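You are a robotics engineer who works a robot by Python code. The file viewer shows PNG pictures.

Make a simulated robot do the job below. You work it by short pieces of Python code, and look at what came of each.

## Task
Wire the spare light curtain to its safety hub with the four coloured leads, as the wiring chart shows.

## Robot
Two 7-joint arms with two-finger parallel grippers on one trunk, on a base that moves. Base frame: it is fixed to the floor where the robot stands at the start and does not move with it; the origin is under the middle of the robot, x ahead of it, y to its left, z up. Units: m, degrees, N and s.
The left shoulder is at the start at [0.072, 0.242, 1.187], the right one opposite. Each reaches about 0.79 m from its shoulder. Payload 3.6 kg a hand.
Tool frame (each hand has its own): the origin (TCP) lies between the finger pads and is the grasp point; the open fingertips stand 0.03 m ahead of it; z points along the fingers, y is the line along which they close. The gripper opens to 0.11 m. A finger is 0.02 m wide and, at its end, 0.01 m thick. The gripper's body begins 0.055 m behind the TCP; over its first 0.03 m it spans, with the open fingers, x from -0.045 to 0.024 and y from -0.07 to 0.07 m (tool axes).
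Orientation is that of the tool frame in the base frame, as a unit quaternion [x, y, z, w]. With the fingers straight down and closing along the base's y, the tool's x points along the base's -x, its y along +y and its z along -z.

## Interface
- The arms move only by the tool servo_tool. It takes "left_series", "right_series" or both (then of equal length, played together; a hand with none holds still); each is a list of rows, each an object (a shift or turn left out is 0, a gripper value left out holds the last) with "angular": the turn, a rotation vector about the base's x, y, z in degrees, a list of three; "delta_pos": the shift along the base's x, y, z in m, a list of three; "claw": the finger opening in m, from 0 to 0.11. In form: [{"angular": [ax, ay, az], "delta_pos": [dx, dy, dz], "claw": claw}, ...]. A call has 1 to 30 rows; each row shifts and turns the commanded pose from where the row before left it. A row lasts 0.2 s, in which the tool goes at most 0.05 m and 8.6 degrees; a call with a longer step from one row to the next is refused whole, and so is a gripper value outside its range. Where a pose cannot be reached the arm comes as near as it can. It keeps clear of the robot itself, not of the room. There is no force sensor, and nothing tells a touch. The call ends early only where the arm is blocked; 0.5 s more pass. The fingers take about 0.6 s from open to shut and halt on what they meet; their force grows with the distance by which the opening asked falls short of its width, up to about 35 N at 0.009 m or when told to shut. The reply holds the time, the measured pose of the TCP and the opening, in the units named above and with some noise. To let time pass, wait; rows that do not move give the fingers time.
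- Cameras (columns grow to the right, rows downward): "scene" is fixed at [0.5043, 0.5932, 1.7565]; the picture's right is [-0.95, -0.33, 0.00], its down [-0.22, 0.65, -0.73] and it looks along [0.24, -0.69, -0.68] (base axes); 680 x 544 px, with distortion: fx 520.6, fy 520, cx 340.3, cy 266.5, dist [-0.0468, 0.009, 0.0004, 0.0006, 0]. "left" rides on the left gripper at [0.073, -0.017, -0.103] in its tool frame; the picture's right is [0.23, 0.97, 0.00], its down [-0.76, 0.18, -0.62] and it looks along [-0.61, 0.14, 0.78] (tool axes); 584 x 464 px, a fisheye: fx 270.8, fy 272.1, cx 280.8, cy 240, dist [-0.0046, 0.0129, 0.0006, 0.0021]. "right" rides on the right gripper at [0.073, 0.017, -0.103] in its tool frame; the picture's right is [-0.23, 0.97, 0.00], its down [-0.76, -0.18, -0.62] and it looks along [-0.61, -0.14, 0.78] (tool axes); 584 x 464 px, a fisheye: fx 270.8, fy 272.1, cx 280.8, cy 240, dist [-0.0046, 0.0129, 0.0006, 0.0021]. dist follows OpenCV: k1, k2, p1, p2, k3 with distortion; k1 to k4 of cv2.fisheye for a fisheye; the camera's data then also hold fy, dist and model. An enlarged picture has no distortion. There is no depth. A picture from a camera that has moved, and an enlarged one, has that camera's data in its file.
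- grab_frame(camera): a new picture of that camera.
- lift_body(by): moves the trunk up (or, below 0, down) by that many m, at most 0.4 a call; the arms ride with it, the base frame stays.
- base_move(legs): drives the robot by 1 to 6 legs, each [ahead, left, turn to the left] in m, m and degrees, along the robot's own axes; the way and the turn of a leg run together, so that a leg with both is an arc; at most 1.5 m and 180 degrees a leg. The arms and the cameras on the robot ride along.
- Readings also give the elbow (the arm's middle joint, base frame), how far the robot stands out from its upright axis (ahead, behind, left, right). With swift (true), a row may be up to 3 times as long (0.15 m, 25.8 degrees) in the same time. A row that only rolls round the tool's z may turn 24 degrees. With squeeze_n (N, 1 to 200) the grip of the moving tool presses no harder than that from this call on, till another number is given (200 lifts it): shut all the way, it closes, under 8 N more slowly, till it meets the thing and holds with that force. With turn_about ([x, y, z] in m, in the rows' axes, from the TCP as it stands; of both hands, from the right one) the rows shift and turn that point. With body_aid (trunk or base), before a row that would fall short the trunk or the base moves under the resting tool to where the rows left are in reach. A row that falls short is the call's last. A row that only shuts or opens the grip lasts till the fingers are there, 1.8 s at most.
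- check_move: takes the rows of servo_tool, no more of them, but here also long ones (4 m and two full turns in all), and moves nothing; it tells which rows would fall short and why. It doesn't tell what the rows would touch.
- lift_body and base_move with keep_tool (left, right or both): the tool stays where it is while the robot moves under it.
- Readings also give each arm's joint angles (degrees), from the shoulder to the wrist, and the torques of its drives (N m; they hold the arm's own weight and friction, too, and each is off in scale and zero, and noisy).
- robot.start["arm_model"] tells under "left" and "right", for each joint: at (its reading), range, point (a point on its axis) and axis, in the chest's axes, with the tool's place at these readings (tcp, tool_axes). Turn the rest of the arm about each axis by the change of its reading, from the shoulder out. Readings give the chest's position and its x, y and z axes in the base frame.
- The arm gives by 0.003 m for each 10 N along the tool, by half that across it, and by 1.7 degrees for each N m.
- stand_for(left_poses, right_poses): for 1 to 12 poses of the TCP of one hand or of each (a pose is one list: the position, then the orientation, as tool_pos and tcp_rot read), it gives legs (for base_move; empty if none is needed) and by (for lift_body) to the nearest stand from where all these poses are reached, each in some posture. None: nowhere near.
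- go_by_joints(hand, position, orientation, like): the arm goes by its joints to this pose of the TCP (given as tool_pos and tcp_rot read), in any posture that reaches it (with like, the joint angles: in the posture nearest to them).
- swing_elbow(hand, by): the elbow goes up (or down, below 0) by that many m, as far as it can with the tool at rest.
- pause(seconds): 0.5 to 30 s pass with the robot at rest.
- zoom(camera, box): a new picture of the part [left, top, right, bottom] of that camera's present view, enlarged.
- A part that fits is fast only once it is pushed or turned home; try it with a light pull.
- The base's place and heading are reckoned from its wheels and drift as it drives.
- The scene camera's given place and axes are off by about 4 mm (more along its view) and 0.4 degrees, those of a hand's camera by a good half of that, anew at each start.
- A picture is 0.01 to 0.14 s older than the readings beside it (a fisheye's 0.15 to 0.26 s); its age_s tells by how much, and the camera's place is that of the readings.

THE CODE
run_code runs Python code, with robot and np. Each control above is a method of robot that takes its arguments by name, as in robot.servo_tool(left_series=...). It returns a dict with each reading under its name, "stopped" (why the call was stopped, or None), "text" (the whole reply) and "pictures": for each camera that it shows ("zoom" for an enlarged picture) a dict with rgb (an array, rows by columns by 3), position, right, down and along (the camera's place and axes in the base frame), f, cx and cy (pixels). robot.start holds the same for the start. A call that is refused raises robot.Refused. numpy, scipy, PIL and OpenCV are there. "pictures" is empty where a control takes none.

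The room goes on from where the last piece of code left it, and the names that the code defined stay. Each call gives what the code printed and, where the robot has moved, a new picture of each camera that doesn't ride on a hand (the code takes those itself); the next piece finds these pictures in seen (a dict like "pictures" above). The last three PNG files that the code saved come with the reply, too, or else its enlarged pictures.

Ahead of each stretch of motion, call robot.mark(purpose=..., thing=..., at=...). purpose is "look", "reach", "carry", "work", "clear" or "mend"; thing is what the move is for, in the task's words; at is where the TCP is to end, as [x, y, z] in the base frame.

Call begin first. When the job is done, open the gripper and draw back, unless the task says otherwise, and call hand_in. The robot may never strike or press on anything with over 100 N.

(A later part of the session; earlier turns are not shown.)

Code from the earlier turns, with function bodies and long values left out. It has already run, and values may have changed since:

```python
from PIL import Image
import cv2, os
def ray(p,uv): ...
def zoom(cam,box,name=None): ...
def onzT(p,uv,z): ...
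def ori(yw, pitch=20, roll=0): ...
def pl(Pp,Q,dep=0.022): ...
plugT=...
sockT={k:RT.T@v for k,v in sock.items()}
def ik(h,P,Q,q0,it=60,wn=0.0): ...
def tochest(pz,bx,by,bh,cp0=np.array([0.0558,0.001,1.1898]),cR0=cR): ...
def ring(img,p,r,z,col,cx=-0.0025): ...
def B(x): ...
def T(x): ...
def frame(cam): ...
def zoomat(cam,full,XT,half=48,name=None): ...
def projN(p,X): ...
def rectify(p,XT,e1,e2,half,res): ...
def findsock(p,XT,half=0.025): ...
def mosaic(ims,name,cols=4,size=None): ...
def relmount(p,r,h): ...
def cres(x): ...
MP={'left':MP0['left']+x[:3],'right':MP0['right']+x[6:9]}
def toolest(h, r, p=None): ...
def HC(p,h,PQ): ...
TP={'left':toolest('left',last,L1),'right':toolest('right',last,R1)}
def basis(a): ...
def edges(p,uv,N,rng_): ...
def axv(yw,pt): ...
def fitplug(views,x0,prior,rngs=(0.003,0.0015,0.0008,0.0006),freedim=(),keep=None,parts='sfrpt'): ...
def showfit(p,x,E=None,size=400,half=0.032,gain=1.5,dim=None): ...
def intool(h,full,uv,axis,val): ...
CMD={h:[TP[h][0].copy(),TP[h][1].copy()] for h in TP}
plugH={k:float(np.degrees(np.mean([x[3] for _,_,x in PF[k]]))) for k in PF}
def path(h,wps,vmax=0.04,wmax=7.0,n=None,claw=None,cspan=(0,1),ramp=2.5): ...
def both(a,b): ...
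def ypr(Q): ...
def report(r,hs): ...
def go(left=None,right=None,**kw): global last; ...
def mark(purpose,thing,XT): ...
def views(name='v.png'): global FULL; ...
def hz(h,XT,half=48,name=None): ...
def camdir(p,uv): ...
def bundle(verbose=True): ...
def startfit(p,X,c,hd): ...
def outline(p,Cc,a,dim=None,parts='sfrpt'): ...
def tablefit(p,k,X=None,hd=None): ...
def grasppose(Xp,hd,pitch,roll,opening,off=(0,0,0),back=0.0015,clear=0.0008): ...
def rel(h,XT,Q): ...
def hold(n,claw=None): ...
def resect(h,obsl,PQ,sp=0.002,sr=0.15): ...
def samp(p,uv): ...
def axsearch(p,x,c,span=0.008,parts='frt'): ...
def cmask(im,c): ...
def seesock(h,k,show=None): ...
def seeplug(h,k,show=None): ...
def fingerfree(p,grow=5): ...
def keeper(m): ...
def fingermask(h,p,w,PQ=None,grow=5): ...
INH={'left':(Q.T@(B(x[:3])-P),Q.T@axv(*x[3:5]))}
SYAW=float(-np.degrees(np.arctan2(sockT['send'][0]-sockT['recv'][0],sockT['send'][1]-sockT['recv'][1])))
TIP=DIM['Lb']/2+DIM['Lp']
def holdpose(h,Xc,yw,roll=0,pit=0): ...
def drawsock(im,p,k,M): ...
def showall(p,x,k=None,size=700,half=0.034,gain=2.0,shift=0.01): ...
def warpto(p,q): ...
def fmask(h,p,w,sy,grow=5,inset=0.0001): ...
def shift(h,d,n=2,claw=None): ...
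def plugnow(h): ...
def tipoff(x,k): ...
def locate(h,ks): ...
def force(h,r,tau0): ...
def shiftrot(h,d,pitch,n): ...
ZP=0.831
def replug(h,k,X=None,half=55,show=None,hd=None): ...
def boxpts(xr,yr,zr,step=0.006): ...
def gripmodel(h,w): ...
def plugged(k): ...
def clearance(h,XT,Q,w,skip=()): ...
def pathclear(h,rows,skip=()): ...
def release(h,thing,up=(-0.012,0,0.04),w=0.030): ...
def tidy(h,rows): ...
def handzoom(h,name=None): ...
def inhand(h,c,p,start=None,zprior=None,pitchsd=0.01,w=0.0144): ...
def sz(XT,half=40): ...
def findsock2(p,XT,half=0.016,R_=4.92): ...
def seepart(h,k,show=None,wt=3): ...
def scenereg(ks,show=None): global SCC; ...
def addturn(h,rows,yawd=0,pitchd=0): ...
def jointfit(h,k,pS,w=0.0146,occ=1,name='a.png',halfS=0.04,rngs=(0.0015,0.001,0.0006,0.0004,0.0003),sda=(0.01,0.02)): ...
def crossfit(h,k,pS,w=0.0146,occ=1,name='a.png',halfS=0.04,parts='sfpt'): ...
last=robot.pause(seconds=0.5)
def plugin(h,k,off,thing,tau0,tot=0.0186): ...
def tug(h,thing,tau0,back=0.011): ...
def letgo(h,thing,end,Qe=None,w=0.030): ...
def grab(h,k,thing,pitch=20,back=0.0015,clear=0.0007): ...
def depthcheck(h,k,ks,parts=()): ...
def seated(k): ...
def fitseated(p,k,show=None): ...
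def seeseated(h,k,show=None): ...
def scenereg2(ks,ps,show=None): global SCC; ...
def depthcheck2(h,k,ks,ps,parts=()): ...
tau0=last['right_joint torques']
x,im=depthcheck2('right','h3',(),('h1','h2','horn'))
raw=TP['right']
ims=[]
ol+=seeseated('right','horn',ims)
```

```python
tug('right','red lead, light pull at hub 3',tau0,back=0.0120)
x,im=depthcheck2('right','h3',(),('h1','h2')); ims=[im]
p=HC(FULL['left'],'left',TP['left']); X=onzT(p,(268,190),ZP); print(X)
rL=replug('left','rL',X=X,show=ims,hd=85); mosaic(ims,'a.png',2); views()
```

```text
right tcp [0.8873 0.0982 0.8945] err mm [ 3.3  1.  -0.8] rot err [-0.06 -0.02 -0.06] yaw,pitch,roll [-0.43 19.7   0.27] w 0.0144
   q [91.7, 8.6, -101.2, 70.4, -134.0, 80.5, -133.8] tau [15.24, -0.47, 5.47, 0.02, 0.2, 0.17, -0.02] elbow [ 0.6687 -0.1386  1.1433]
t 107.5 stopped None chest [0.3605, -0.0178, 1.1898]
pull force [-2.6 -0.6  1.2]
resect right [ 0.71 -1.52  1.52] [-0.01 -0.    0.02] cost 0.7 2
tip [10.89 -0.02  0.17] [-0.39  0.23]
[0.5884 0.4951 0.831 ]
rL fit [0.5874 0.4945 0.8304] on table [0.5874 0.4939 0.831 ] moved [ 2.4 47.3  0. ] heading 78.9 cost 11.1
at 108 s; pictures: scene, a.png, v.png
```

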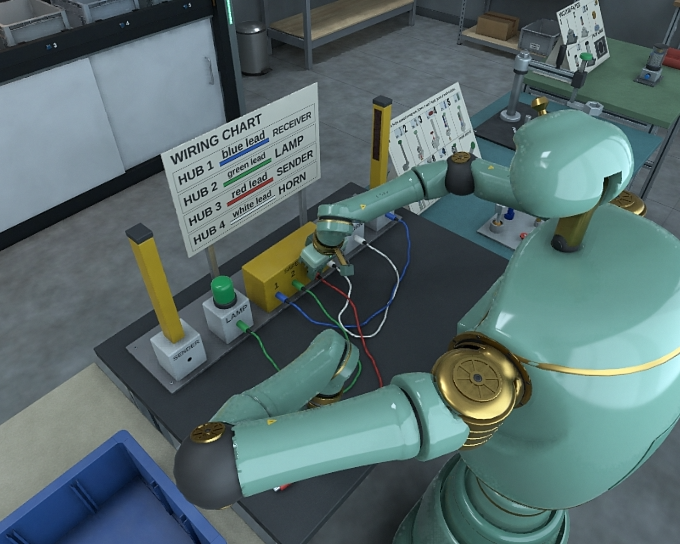

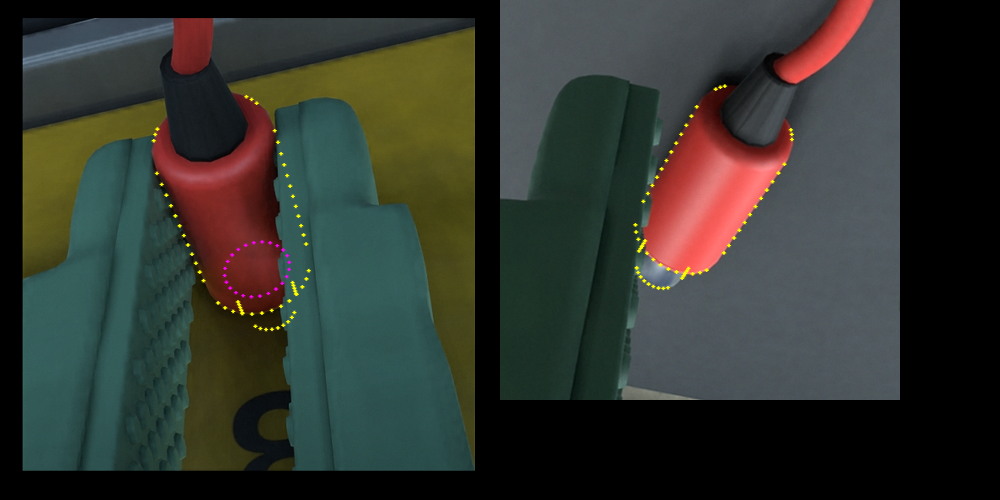

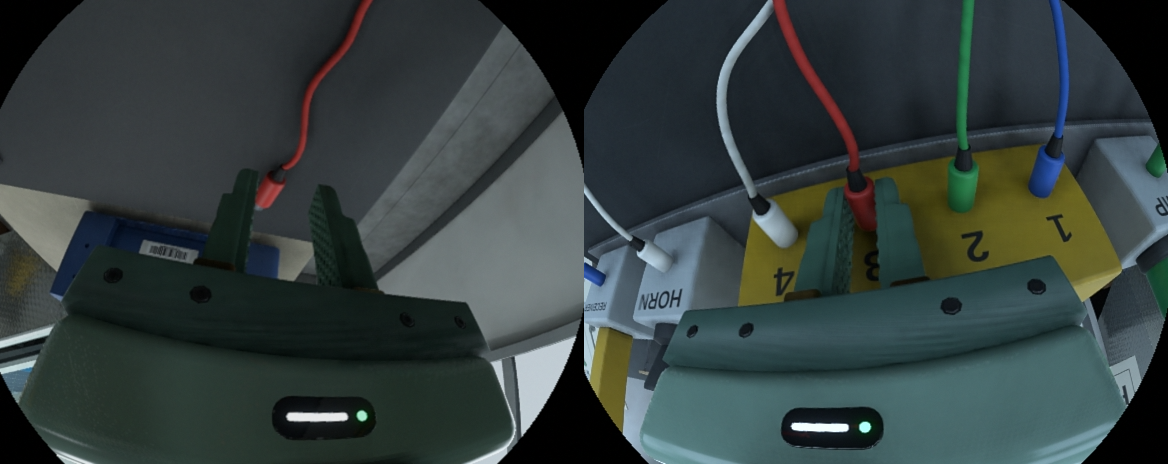

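```python
plugged('h3'); TPL=TP['left']
letgo('right','red lead, plug in hub 3',[0.73,0.02,1.03]); TP['left']=TPL
plugT['rL'],plugH['rL']=np.array([0.5874,0.4942,0.8307]),rL[1]
G,Qg,dep=grasppose(plugT['rL'],plugH['rL'],20,0,0.030,back=0.002,clear=0.0007)
rl=path('left',[rel('left',G+[0,-0.006,0.024],ori(81,20)),rel('left',G,Qg)],vmax=0.018,wmax=5,ramp=2.0)+hold(1,0.021)+hold(1,0.0)
ck=robot.check_move(left_series=rl)['text']; print(len(rl),ck)
if ck.startswith('every row'):
    mark('reach','red lead, plug for the sender',G); r=go(rl); views()
    pA=handzoom('left'); x,ih=inhand('left','r',pA,zprior=0.002,w=last['left_gripper_width']); Image.fromarray(showall(pA,x,gain=1.6)).save('a.png')
```

```text
[(4.7, 'fing', 'hub', 0), (4.7, 'fing', 'hub', 0), (5.6, 'fing', 'hub', 1)]
right tcp [0.7307 0.0203 1.0303] err mm [0.7 0.3 0.3] rot err [ 0.09 -0.22 -0.03] yaw,pitch,roll [-0.4  19.89  0.43] w 0.0306
   q [109.6, 33.1, -97.7, 122.9, -133.8, 100.5, -119.4] tau [12.25, -0.59, 5.42, -1.27, -0.23, -0.06, -0.03] elbow [ 0.6321 -0.265   1.2407]
t 110.5 stopped None chest [0.3585, -0.0172, 1.1885]
9 every row is in reach
left tcp [0.5854 0.4818 0.8535] err mm [-1.5 -0.3 -0.4] rot err [ 0.05  0.25 -0.19] yaw,pitch,roll [78.6  20.1   0.29] w 0.0143
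   q [100.5, 71.3, -131.9, 137.7, -160.5, 98.5, -55.2] tau [7.9, -0.61, 5.51, 2.76, -0.12, 0.06, -0.1] elbow [0.4783 0.652  1.173 ]
t 113.2 stopped None chest [0.3584, -0.0185, 1.1919]
in hand [-0.0025 -0.0005  0.0269] [-0.94    0.0006  0.3412] z 0.8308 cost 6.2 27
at 113 s; pictures: scene, v.png, a.png
```

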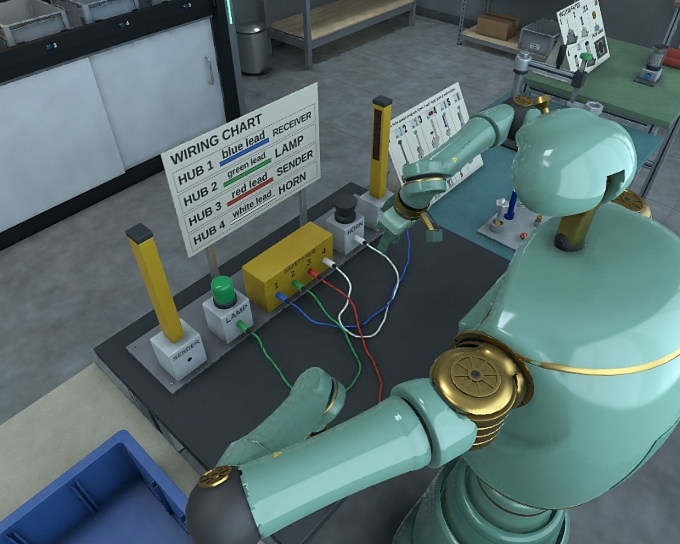

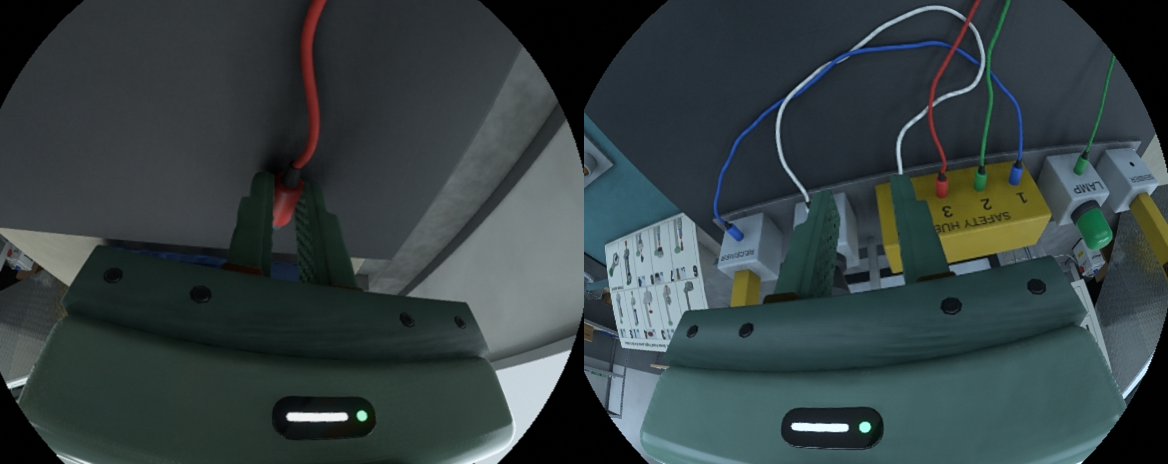

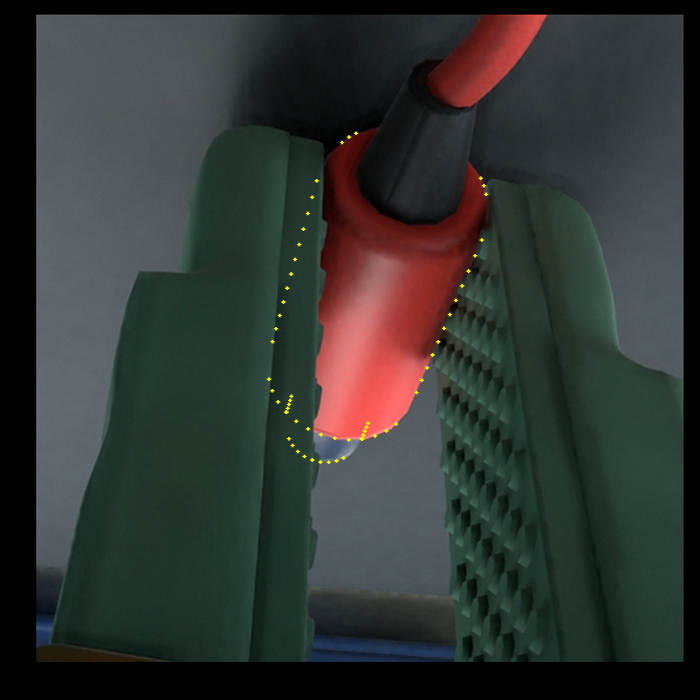

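```python
INH['left']=ih
Xc=sockT['send']+np.array([-TIP-0.008,-0.001,0])
W=[holdpose('left',[0.603,0.483,0.89],66),holdpose('left',[0.72,0.462,0.93],25),holdpose('left',[0.835,0.458,0.895],3),holdpose('left',Xc,SYAW)]
rl=path('left',[rel('left',*w) for w in W],vmax=0.03,wmax=7)+hold(1); ck=robot.check_move(left_series=rl)['text']; print(len(rl),W[-1][0],pathclear('left',rl),ck)
Ps,Qs=holdpose('left',sockT['send']-[0.015,0,0],SYAW); print(clearance('left',Ps,Qs,0.03))
if ck.startswith('every row'):
    mark('carry','red lead, plug to the sender',W[-1][0]); r=go(rl); views(); tau0=last['left_joint torques']
    ims=[]; raw=TP['left']; ol=seepart('left','send',ims,3); TP['left']=resect('left',ol,raw)
    ol+=seeseated('left','lamp',ims); TP['left']=resect('left',ol,raw)
    raw=TP['right']; ol=seeseated('right','h3',ims)+seeseated('right','h2',ims); TP['right']=resect('right',ol,raw)
    ol+=seeseated('right','lamp',ims)+seepart('right','send',ims,2); TP['right']=resect('right',ol,raw); mosaic(ims,'c.png',3)
    pB=hz('right',sockT['send']+[-0.02,0,0],20)
    x=crossfit('left','send',pB,w=0.0143,occ=-1,parts='sfr')
```

```text
18 [0.8672 0.4585 0.8974] [(25.0, 'fing', 'send', 16), (25.0, 'fing', 'send', 17), (25.0, 'fing', 'send', 17)] left hand would fall short: row 4 (row 4: joint 4 at its end (1 is at the shoulder); short by 0.008 m and 3.0 degrees; another posture of the arm reaches the last pose; with body_aid the robot looks for a place from which the rows are in reach)
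[(6.2, 'fing', 'send'), (20.5, 'box', 'colsend'), (35.9, 'fing', 'plate')]
at 113 s; pictures: scene
```

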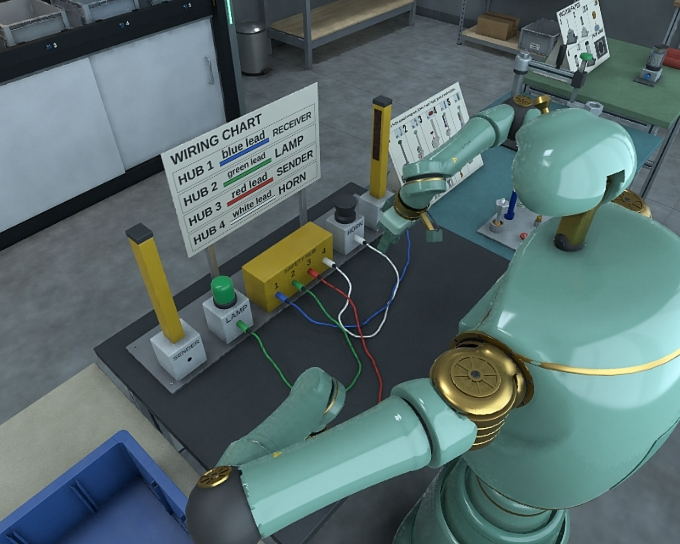

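```python
W=[holdpose('left',[0.632,0.488,0.872],69),holdpose('left',[0.74,0.466,0.925],28),holdpose('left',[0.835,0.458,0.895],3),holdpose('left',Xc,SYAW)]
rl=path('left',[rel('left',*w) for w in W],vmax=0.03,wmax=7)+hold(1); ck=robot.check_move(left_series=rl)['text']; print(len(rl),W[-1][0],pathclear('left',rl),ck)
if ck.startswith('every row'):
    mark('carry','red lead, plug to the sender',W[-1][0]); r=go(rl); views(); tau0=last['left_joint torques']
    ims=[]; raw=TP['left']; ol=seepart('left','send',ims,3); TP['left']=resect('left',ol,raw)
    ol+=seeseated('left','lamp',ims); TP['left']=resect('left',ol,raw)
    raw=TP['right']; ol=seeseated('right','h3',ims)+seeseated('right','h2',ims); TP['right']=resect('right',ol,raw)
    ol+=seeseated('right','lamp',ims)+seepart('right','send',ims,2); TP['right']=resect('right',ol,raw); mosaic(ims,'c.png',3)
    pB=hz('right',sockT['send']+[-0.02,0,0],20)
    x=crossfit('left','send',pB,w=0.0143,occ=-1,parts='sfr')
```

```text
17 [0.8672 0.4585 0.8974] [(25.0, 'fing', 'send', 15), (25.0, 'fing', 'send', 16), (25.0, 'fing', 'send', 16)] every row is in reach
left tcp [0.869  0.4573 0.8969] err mm [-0.7 -1.3  0.7] rot err [-0.04 -0.15  0.13] yaw,pitch,roll [ 0.19 20.12 -0.22] w 0.0143
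   q [103.1, 50.9, -118.3, 88.7, -116.8, 58.5, -151.1] tau [14.91, -1.08, 7.59, 0.02, -0.26, -0.42, -0.04] elbow [0.5734 0.5894 1.195 ]
t 117.1 stopped None chest [0.3585, -0.0185, 1.1919]
resect left [ 1.35 -1.33  1.75] [-0.   -0.01 -0.01] cost 0.8 3
resect left [ 1.54 -1.31  1.67] [-0.09 -0.    0.05] cost 1.1 4
resect right [ 0.56 -0.96  0.45] [-0.02 -0.02 -0.01] cost 0.3 2
resect right [ 0.32 -1.31  0.71] [ 0.01 -0.02  0.05] cost 0.6 5
before [-4.29 -2.91  2.27] along ray 0.16 gap [0.03 0.   0.04] tip [-4.15 -2.89  2.18] cost 0.3 18
at 117 s; pictures: scene, v.png, c.png, a.png
```

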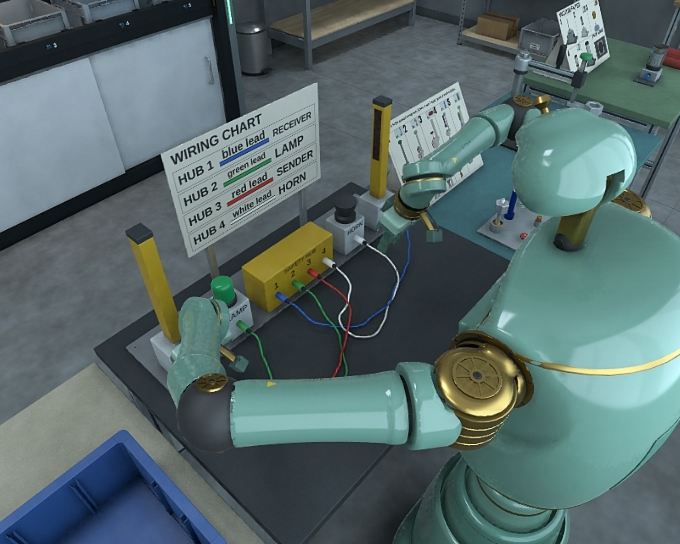

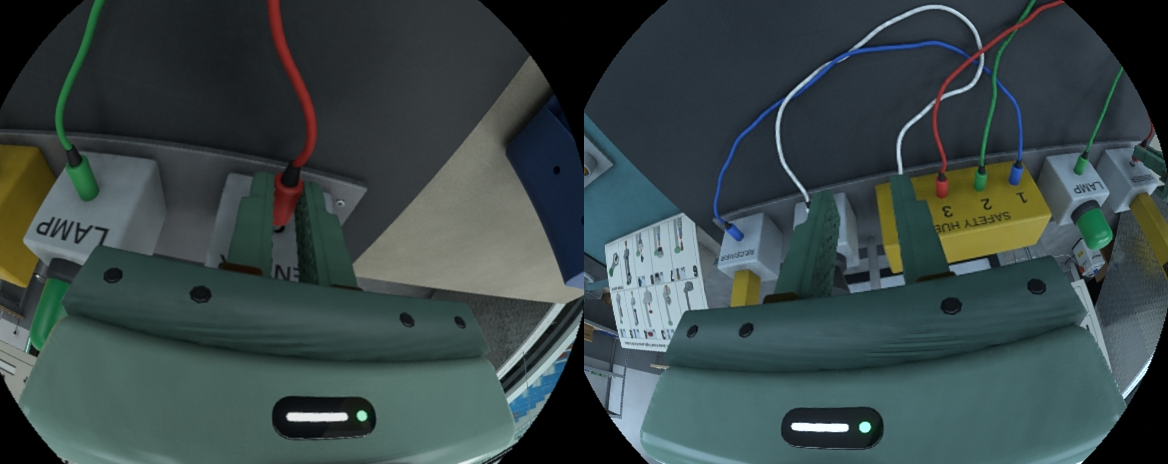

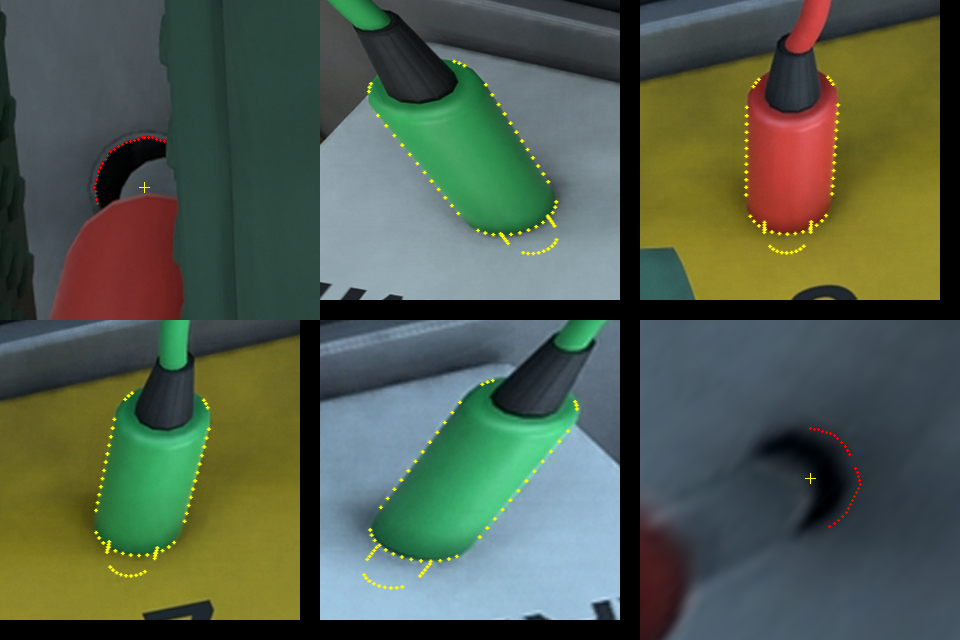

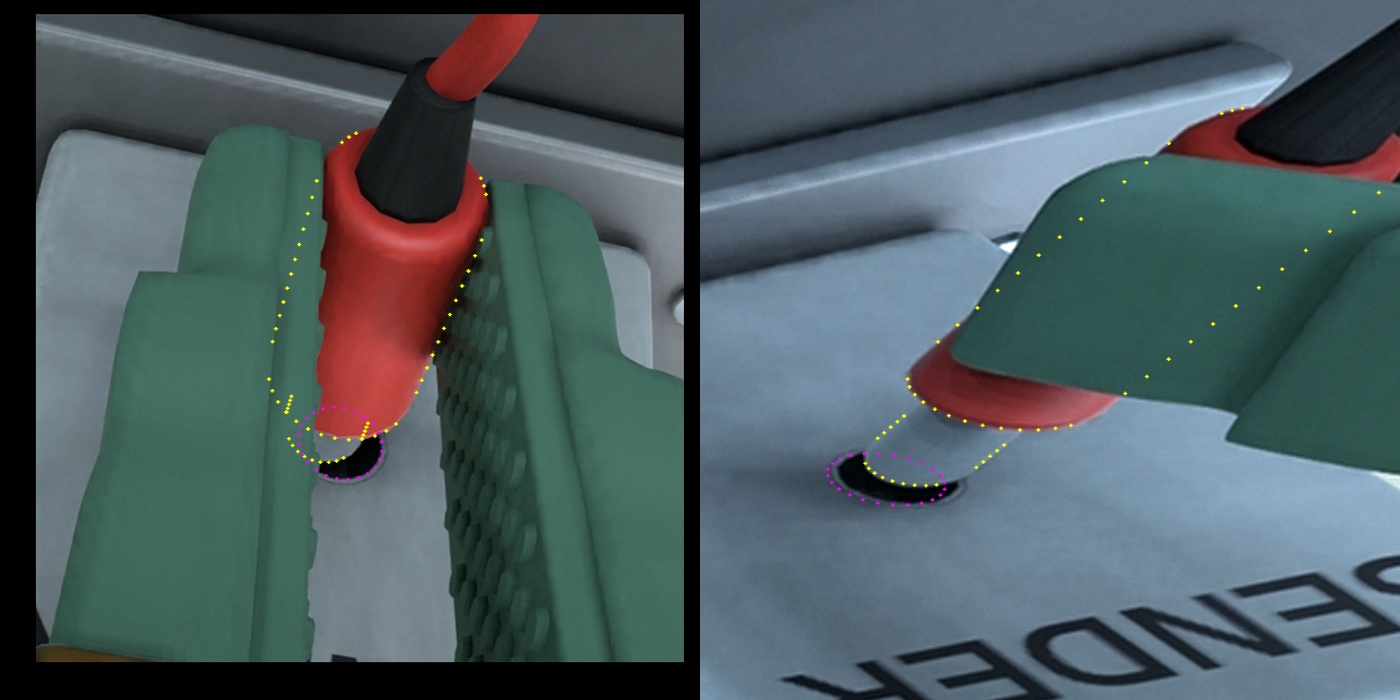

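```python
raw=toolest('right',last,FULL['right']); ol=sum([seeseated('right',k) for k in ('h3','h2','h1','lamp','recv')],[]); TP['right']=resect('right',ol,raw)
pB=hz('right',sockT['send']+[-0.02,0,0],20)
x=crossfit('left','send',pB,w=0.0143,occ=-1,parts='sfr')
```

```text
resect right [ 0.07 -1.08  1.01] [-0.06 -0.02 -0.  ] cost 0.8 5
before [-4.29 -2.91  2.27] along ray 0.51 gap [0.02 0.   0.03] tip [-3.88 -2.85  1.97] cost 0.1 9
at 117 s; pictures: a.png
```

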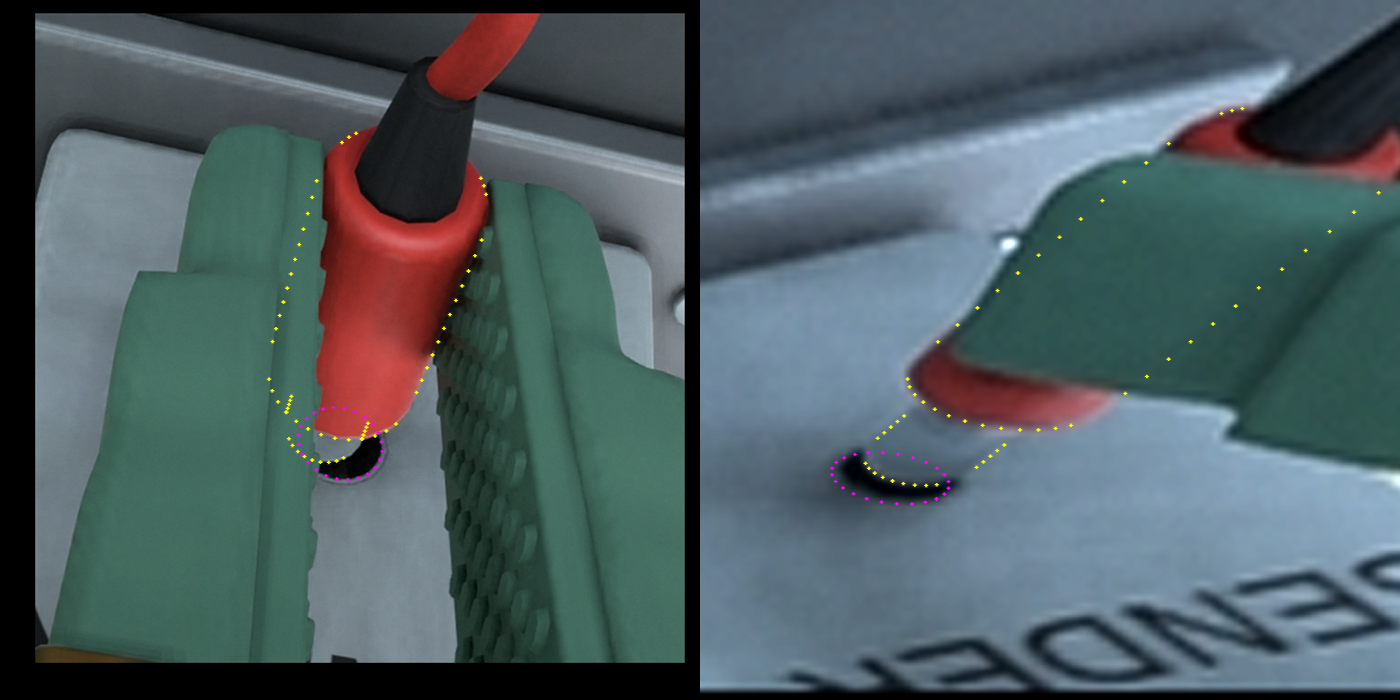

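```python
P,Q=TP['left']; c,a=INH['left']; dr=(c-MP['left'])/np.linalg.norm(c-MP['left']); INH['left']=(c+dr*0.0011,a); print(tipoff(plugnow('left'),'send')*1000)
ok=plugin('left','send',np.array([-0.0033,-0.0031,0.0016]),'red lead, plug into the sender',tau0,tot=0.0194)
views(None); raw=TP['left']; ol=seeseated('left','lamp'); TP['left']=resect('left',ol,raw)
x=plugnow('left'); print(tipoff(x,'send')*1000)
raw=TP['right']; ol=sum([seeseated('right',k) for k in ('h3','h2','h1','lamp')],[]); TP['right']=resect('right',ol,raw)
pB=hz('right',sockT['send']+[-0.02,0,0],24)
x=crossfit('left','send',pB,w=0.0143,occ=-1,parts='sfr')
```

```text
[-3.459  -2.7764  1.5615]
left tcp [0.8751 0.4599 0.8957] err mm [-3.4 -1.8  1.1] rot err [-0.18  0.17 -0.12] yaw,pitch,roll [-0.06 19.8  -0.36] w 0.0143
   q [102.4, 50.0, -117.8, 86.0, -114.9, 58.1, -153.6] tau [17.17, -0.68, 8.4, -2.73, -0.74, -0.58, -0.02] elbow [0.5764 0.5859 1.1911]
t 118.3 stopped None chest [0.3579, -0.0186, 1.1919]
entry force [1.7 3.3 2.9]
left tcp [0.883  0.4597 0.8971] err mm [-9.2 -2.   2.6] rot err [-0.05  1.16  0.04] yaw,pitch,roll [ 0.1  19.41 -0.23] w 0.0143
   q [101.7, 48.1, -117.2, 82.6, -112.9, 58.5, -155.9] tau [20.35, -1.82, 10.41, -4.17, -1.99, -2.81, -0.01] elbow [0.5821 0.5792 1.1875]
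t 119.6 stopped None chest [0.3575, -0.0188, 1.1903]
seat force [15.8  1.9 -0.4]
resect left [1.16 0.04 1.32] [-0.02 -0.    0.02] cost 0.4 1
[10.0859  0.5041  0.4757]
resect right [ 0.14 -0.4   1.26] [ 0.03 -0.02 -0.01] cost 0.3 4
before [10.09  0.5   0.48] along ray 1.63 gap [-0.08 -0.   -0.11] tip [11.35  0.69 -0.54] cost 0.2 11
at 120 s; pictures: scene, a.png
```

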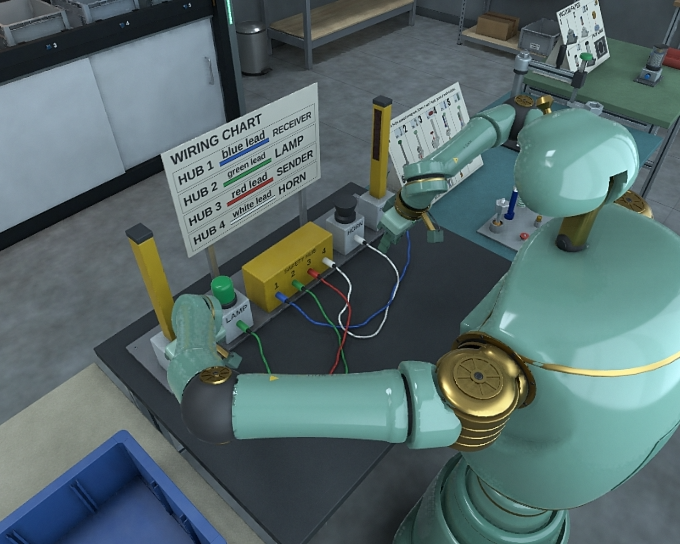

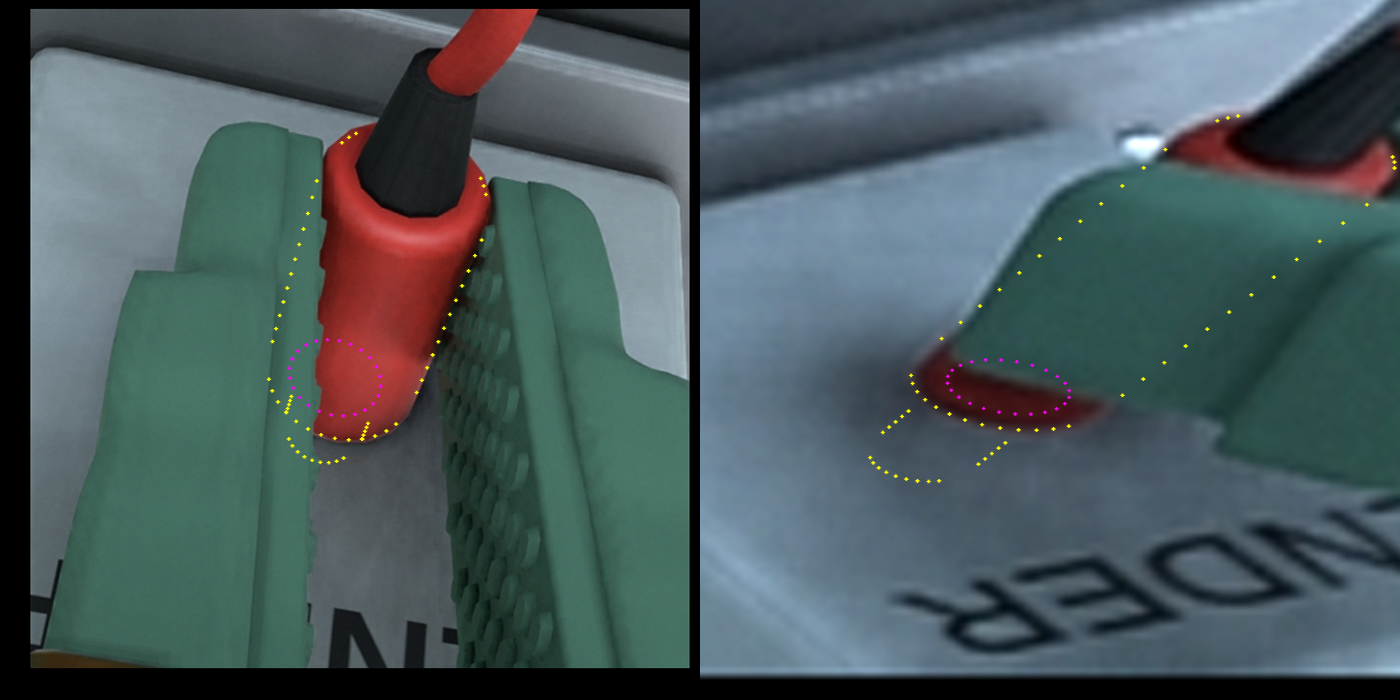

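```python
pBefore=handzoom('left')
tug('left','red lead, light pull at the sender',tau0,back=0.0116)
views(None); raw=TP['left']; ol=seeseated('left','lamp'); TP['left']=resect('left',ol,raw)
raw=TP['right']; ol=sum([seeseated('right',k) for k in ('h3','h2','h1','lamp')],[]); TP['right']=resect('right',ol,raw)
pB=hz('right',sockT['send']+[-0.02,0,0],24)
x=crossfit('left','send',pB,w=0.0143,occ=-1,parts='sfr')
```

```text
left tcp [0.8827 0.4599 0.8968] err mm [ 1.8 -1.8  2.2] rot err [-0.13 -0.07 -0.14] yaw,pitch,roll [-0.07 20.05 -0.31] w 0.0143
   q [102.0, 49.2, -117.3, 84.3, -114.2, 57.8, -154.6] tau [14.27, -0.6, 6.41, -0.37, -0.01, 0.3, -0.06] elbow [0.5796 0.584  1.1893]
t 120.7 stopped None chest [0.3592, -0.0184, 1.1907]
pull force [-3.8  1.7  0.6]
resect left [ 1.08 -0.42  1.92] [-0.02 -0.    0.01] cost 0.6 1
resect right [ 0.02 -1.7   0.81] [ 0.01 -0.01 -0.02] cost 0.7 4
before [10.19  0.28  0.4 ] along ray 1.18 gap [0.03 0.   0.04] tip [11.14  0.41 -0.29] cost 0.1 11
at 121 s; pictures: scene, a.png
```

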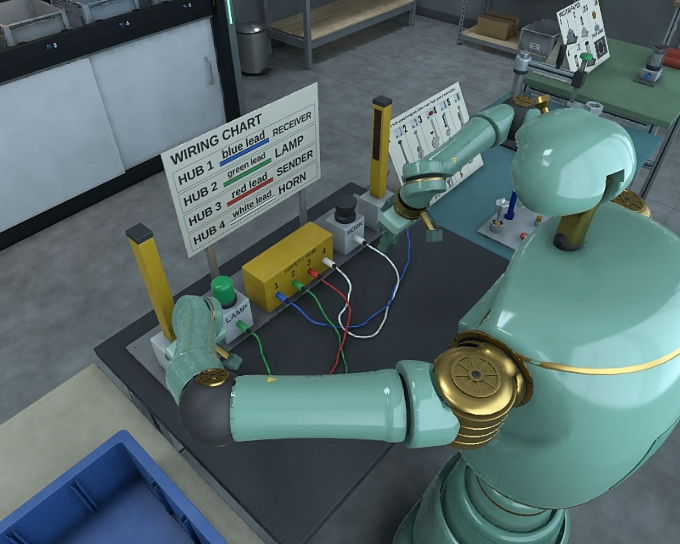

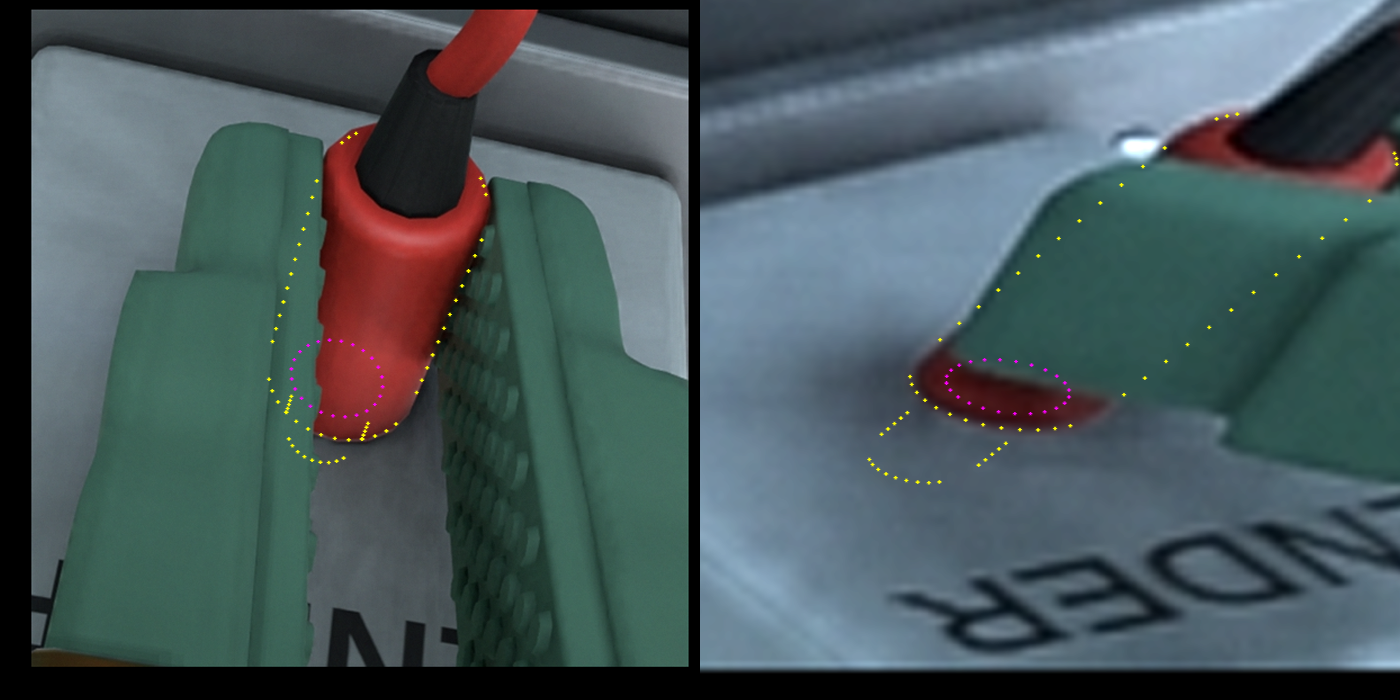

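```python
plugged('send')
P=T(CMD['left'][0]); Q=CMD['left'][1]; end=np.array([0.72,0.40,1.03]); mark('clear','red lead, plug in the sender',end)
rows=hold(1,0.030)+path('left',[(P+[-0.010,0,0.030],Q),(end,Q)],vmax=0.028,ramp=1.5)+hold(1)
for i,c_ in zip((5,6,7),(0.055,0.08,0.11)): rows[i]['claw']=c_
print(len(rows),pathclear('left',rows,skip=['plugsend'])); r=go(rows); views()
zoom('scene',[140,170,440,410],'a.png')
ims=[]
for h,ks,ks2 in (('left',('lamp','h1'),('send','lamp','h1','h2','h3')),('right',('h3','h2','h1'),('recv','horn','h4','h3','h2','h1'))):
    raw=TP[h]; TP[h]=resect(h,sum([seeseated(h,k) for k in ks],[]),raw)
    for k in ks2:
        p=hz(h,seated(k),48); x,s=fitseated(p,k,ims); o,d=ray(p,projN(p,B(x[:3]))); Xc_=onzT(p,projN(p,B(x[:3])),sockT[k][2])
        print(h,k,'off seat mm',np.round((Xc_-seated(k))*1000,2),np.round(np.degrees(x[3:]),1),round(s.cost,1))
mosaic(ims,'c.png',4)
```

```text
12 [(7.7, 'fing', 'send', 0), (7.7, 'fing', 'send', 0), (8.8, 'fing', 'send', 1)]
left tcp [0.7189 0.4001 1.0321] err mm [-1.1  0.1  2.1] rot err [-0.09 -0.3  -0.13] yaw,pitch,roll [-0.07 20.27 -0.27] w 0.1095
   q [127.9, 65.9, -119.2, 131.5, -125.8, 85.4, -138.5] tau [9.8, -4.36, 7.22, -0.85, -0.21, -0.25, -0.12] elbow [0.4929 0.6366 1.2499]
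t 123.5 stopped None chest [0.3576, -0.018, 1.1934]
resect left [ 3.84 -0.06  0.91] [ 0.08 -0.07 -0.02] cost 2.5 2
left send off seat mm [-0.77  0.26  0.  ] [-0.   0.6] 3.3
left lamp off seat mm [-0.29  0.13  0.  ] [-0.1  0.6] 3.8
left h1 off seat mm [ 0.08 -0.23  0.  ] [-0.   0.1] 0.4
left h2 off seat mm [ 0.22 -0.26  0.  ] [-0.1  0.2] 1.1
left h3 off seat mm [ 0.25 -0.23  0.  ] [-0.2  0.1] 1.0
resect right [-0.09 -0.85  1.06] [ 0.01 -0.02 -0.  ] cost 0.3 3
right recv off seat mm [-0.54  0.22  0.  ] [-0.2  0.5] 2.8
right horn off seat mm [-0.03 -0.11  0.  ] [-0.2  0.3] 5.1
right h4 off seat mm [ 0.15 -3.14  0.  ] [-0.1  0. ] 4.2
right h3 off seat mm [-0.    0.04  0.  ] [-0.3  0.4] 2.0
right h2 off seat mm [-0.04 -0.01  0.  ] [-0.2  0.1] 1.2
right h1 off seat mm [-0.06 -0.12  0.  ] [-0.1  0.2] 0.8
at 124 s; pictures: scene, v.png, a.png, c.png
```

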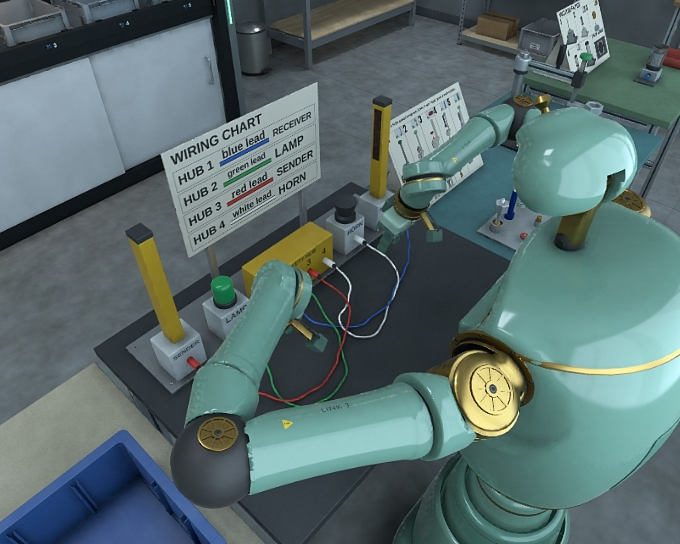

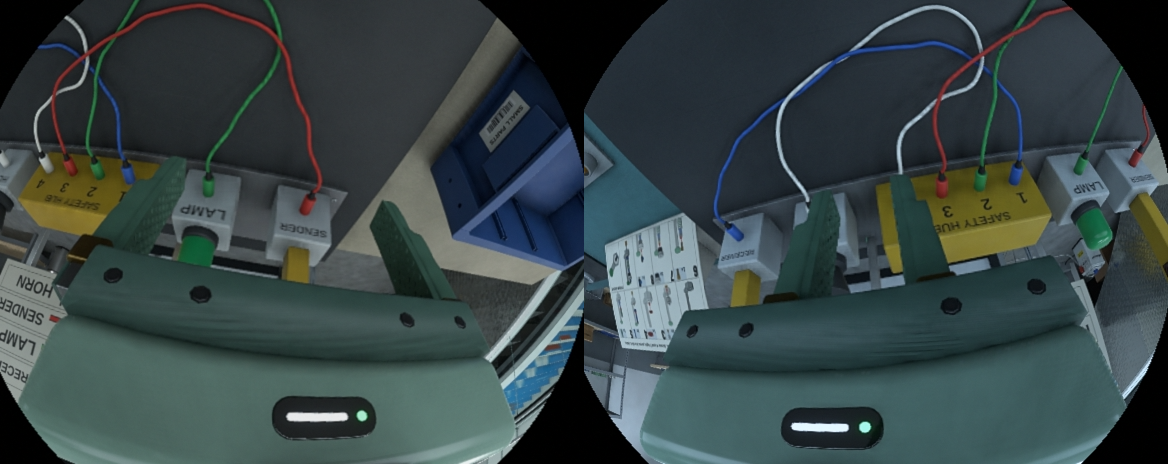

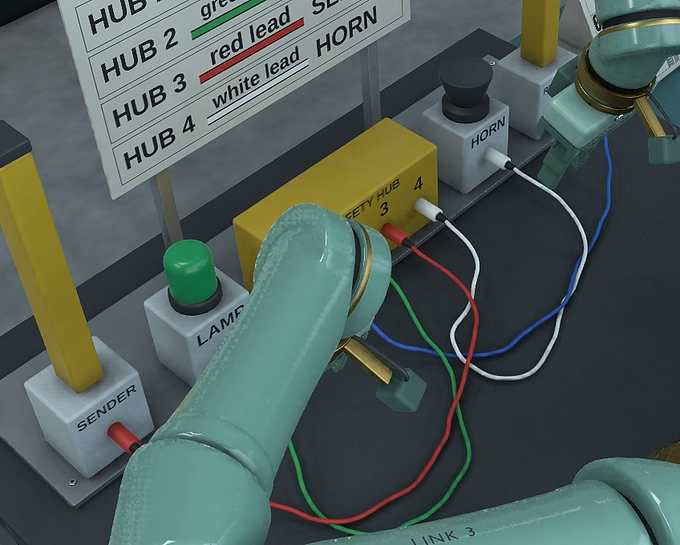

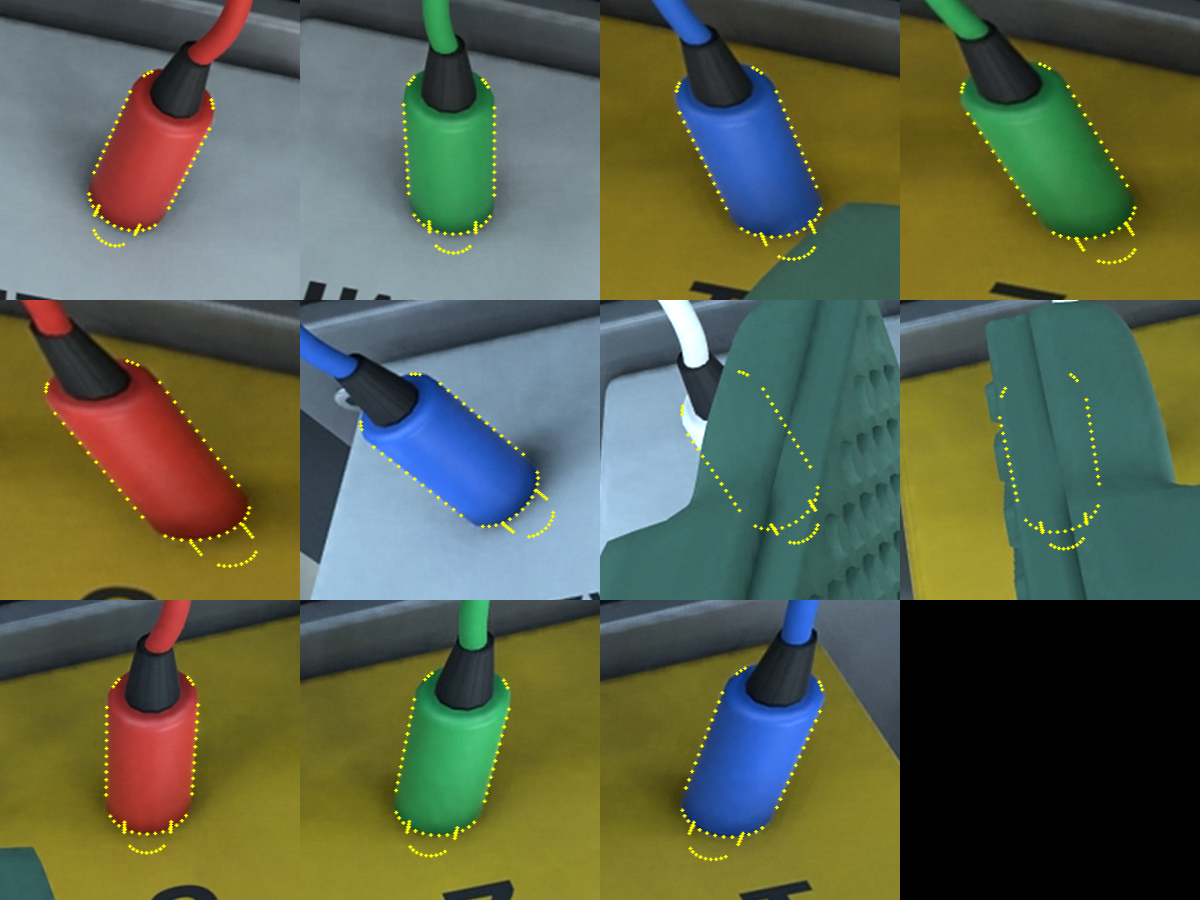

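```python
scenereg2((),('h3','h4','horn','send')); ims=[]
for k in ('send','h3','h4','horn'):
    p=sz(seated(k)); x,s=fitseated(p,k); print(k,np.round((onzT(p,projN(p,B(x[:3])),sockT[k][2])-seated(k))*1000,2))
    u,v=projN(p,B(seated(k))).astype(int); ims.append(cv2.resize(np.clip(p['rgb'][v-80:v+80,u-80:u+80]*1.4,0,255).astype(np.uint8),(400,400),interpolation=cv2.INTER_CUBIC))
mosaic(ims,'a.png',4); print(last['left_gripper_width'],last['right_gripper_width'])
```

```text
scene reg cost 0.23 [[ 0.08  0.05  0.  ]
 [-0.08  0.01 -0.  ]
 [ 0.01 -0.04 -0.  ]
 [-0.01 -0.02  0.  ]]
send [-0.03  0.03  0.  ]
h3 [ 0.1   0.06 -0.  ]
h4 [-0.07 -0.01  0.  ]
horn [-0.04  0.12  0.  ]
0.1095 0.0306
at 124 s; pictures: a.png
```

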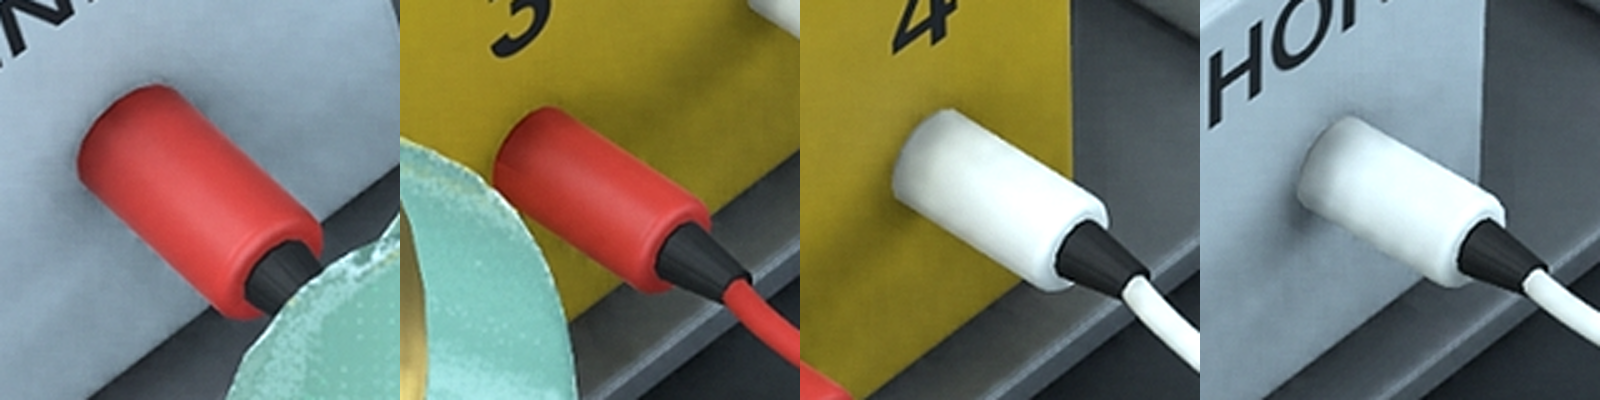

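Request:
hand_in()

```text
Handed in.
```

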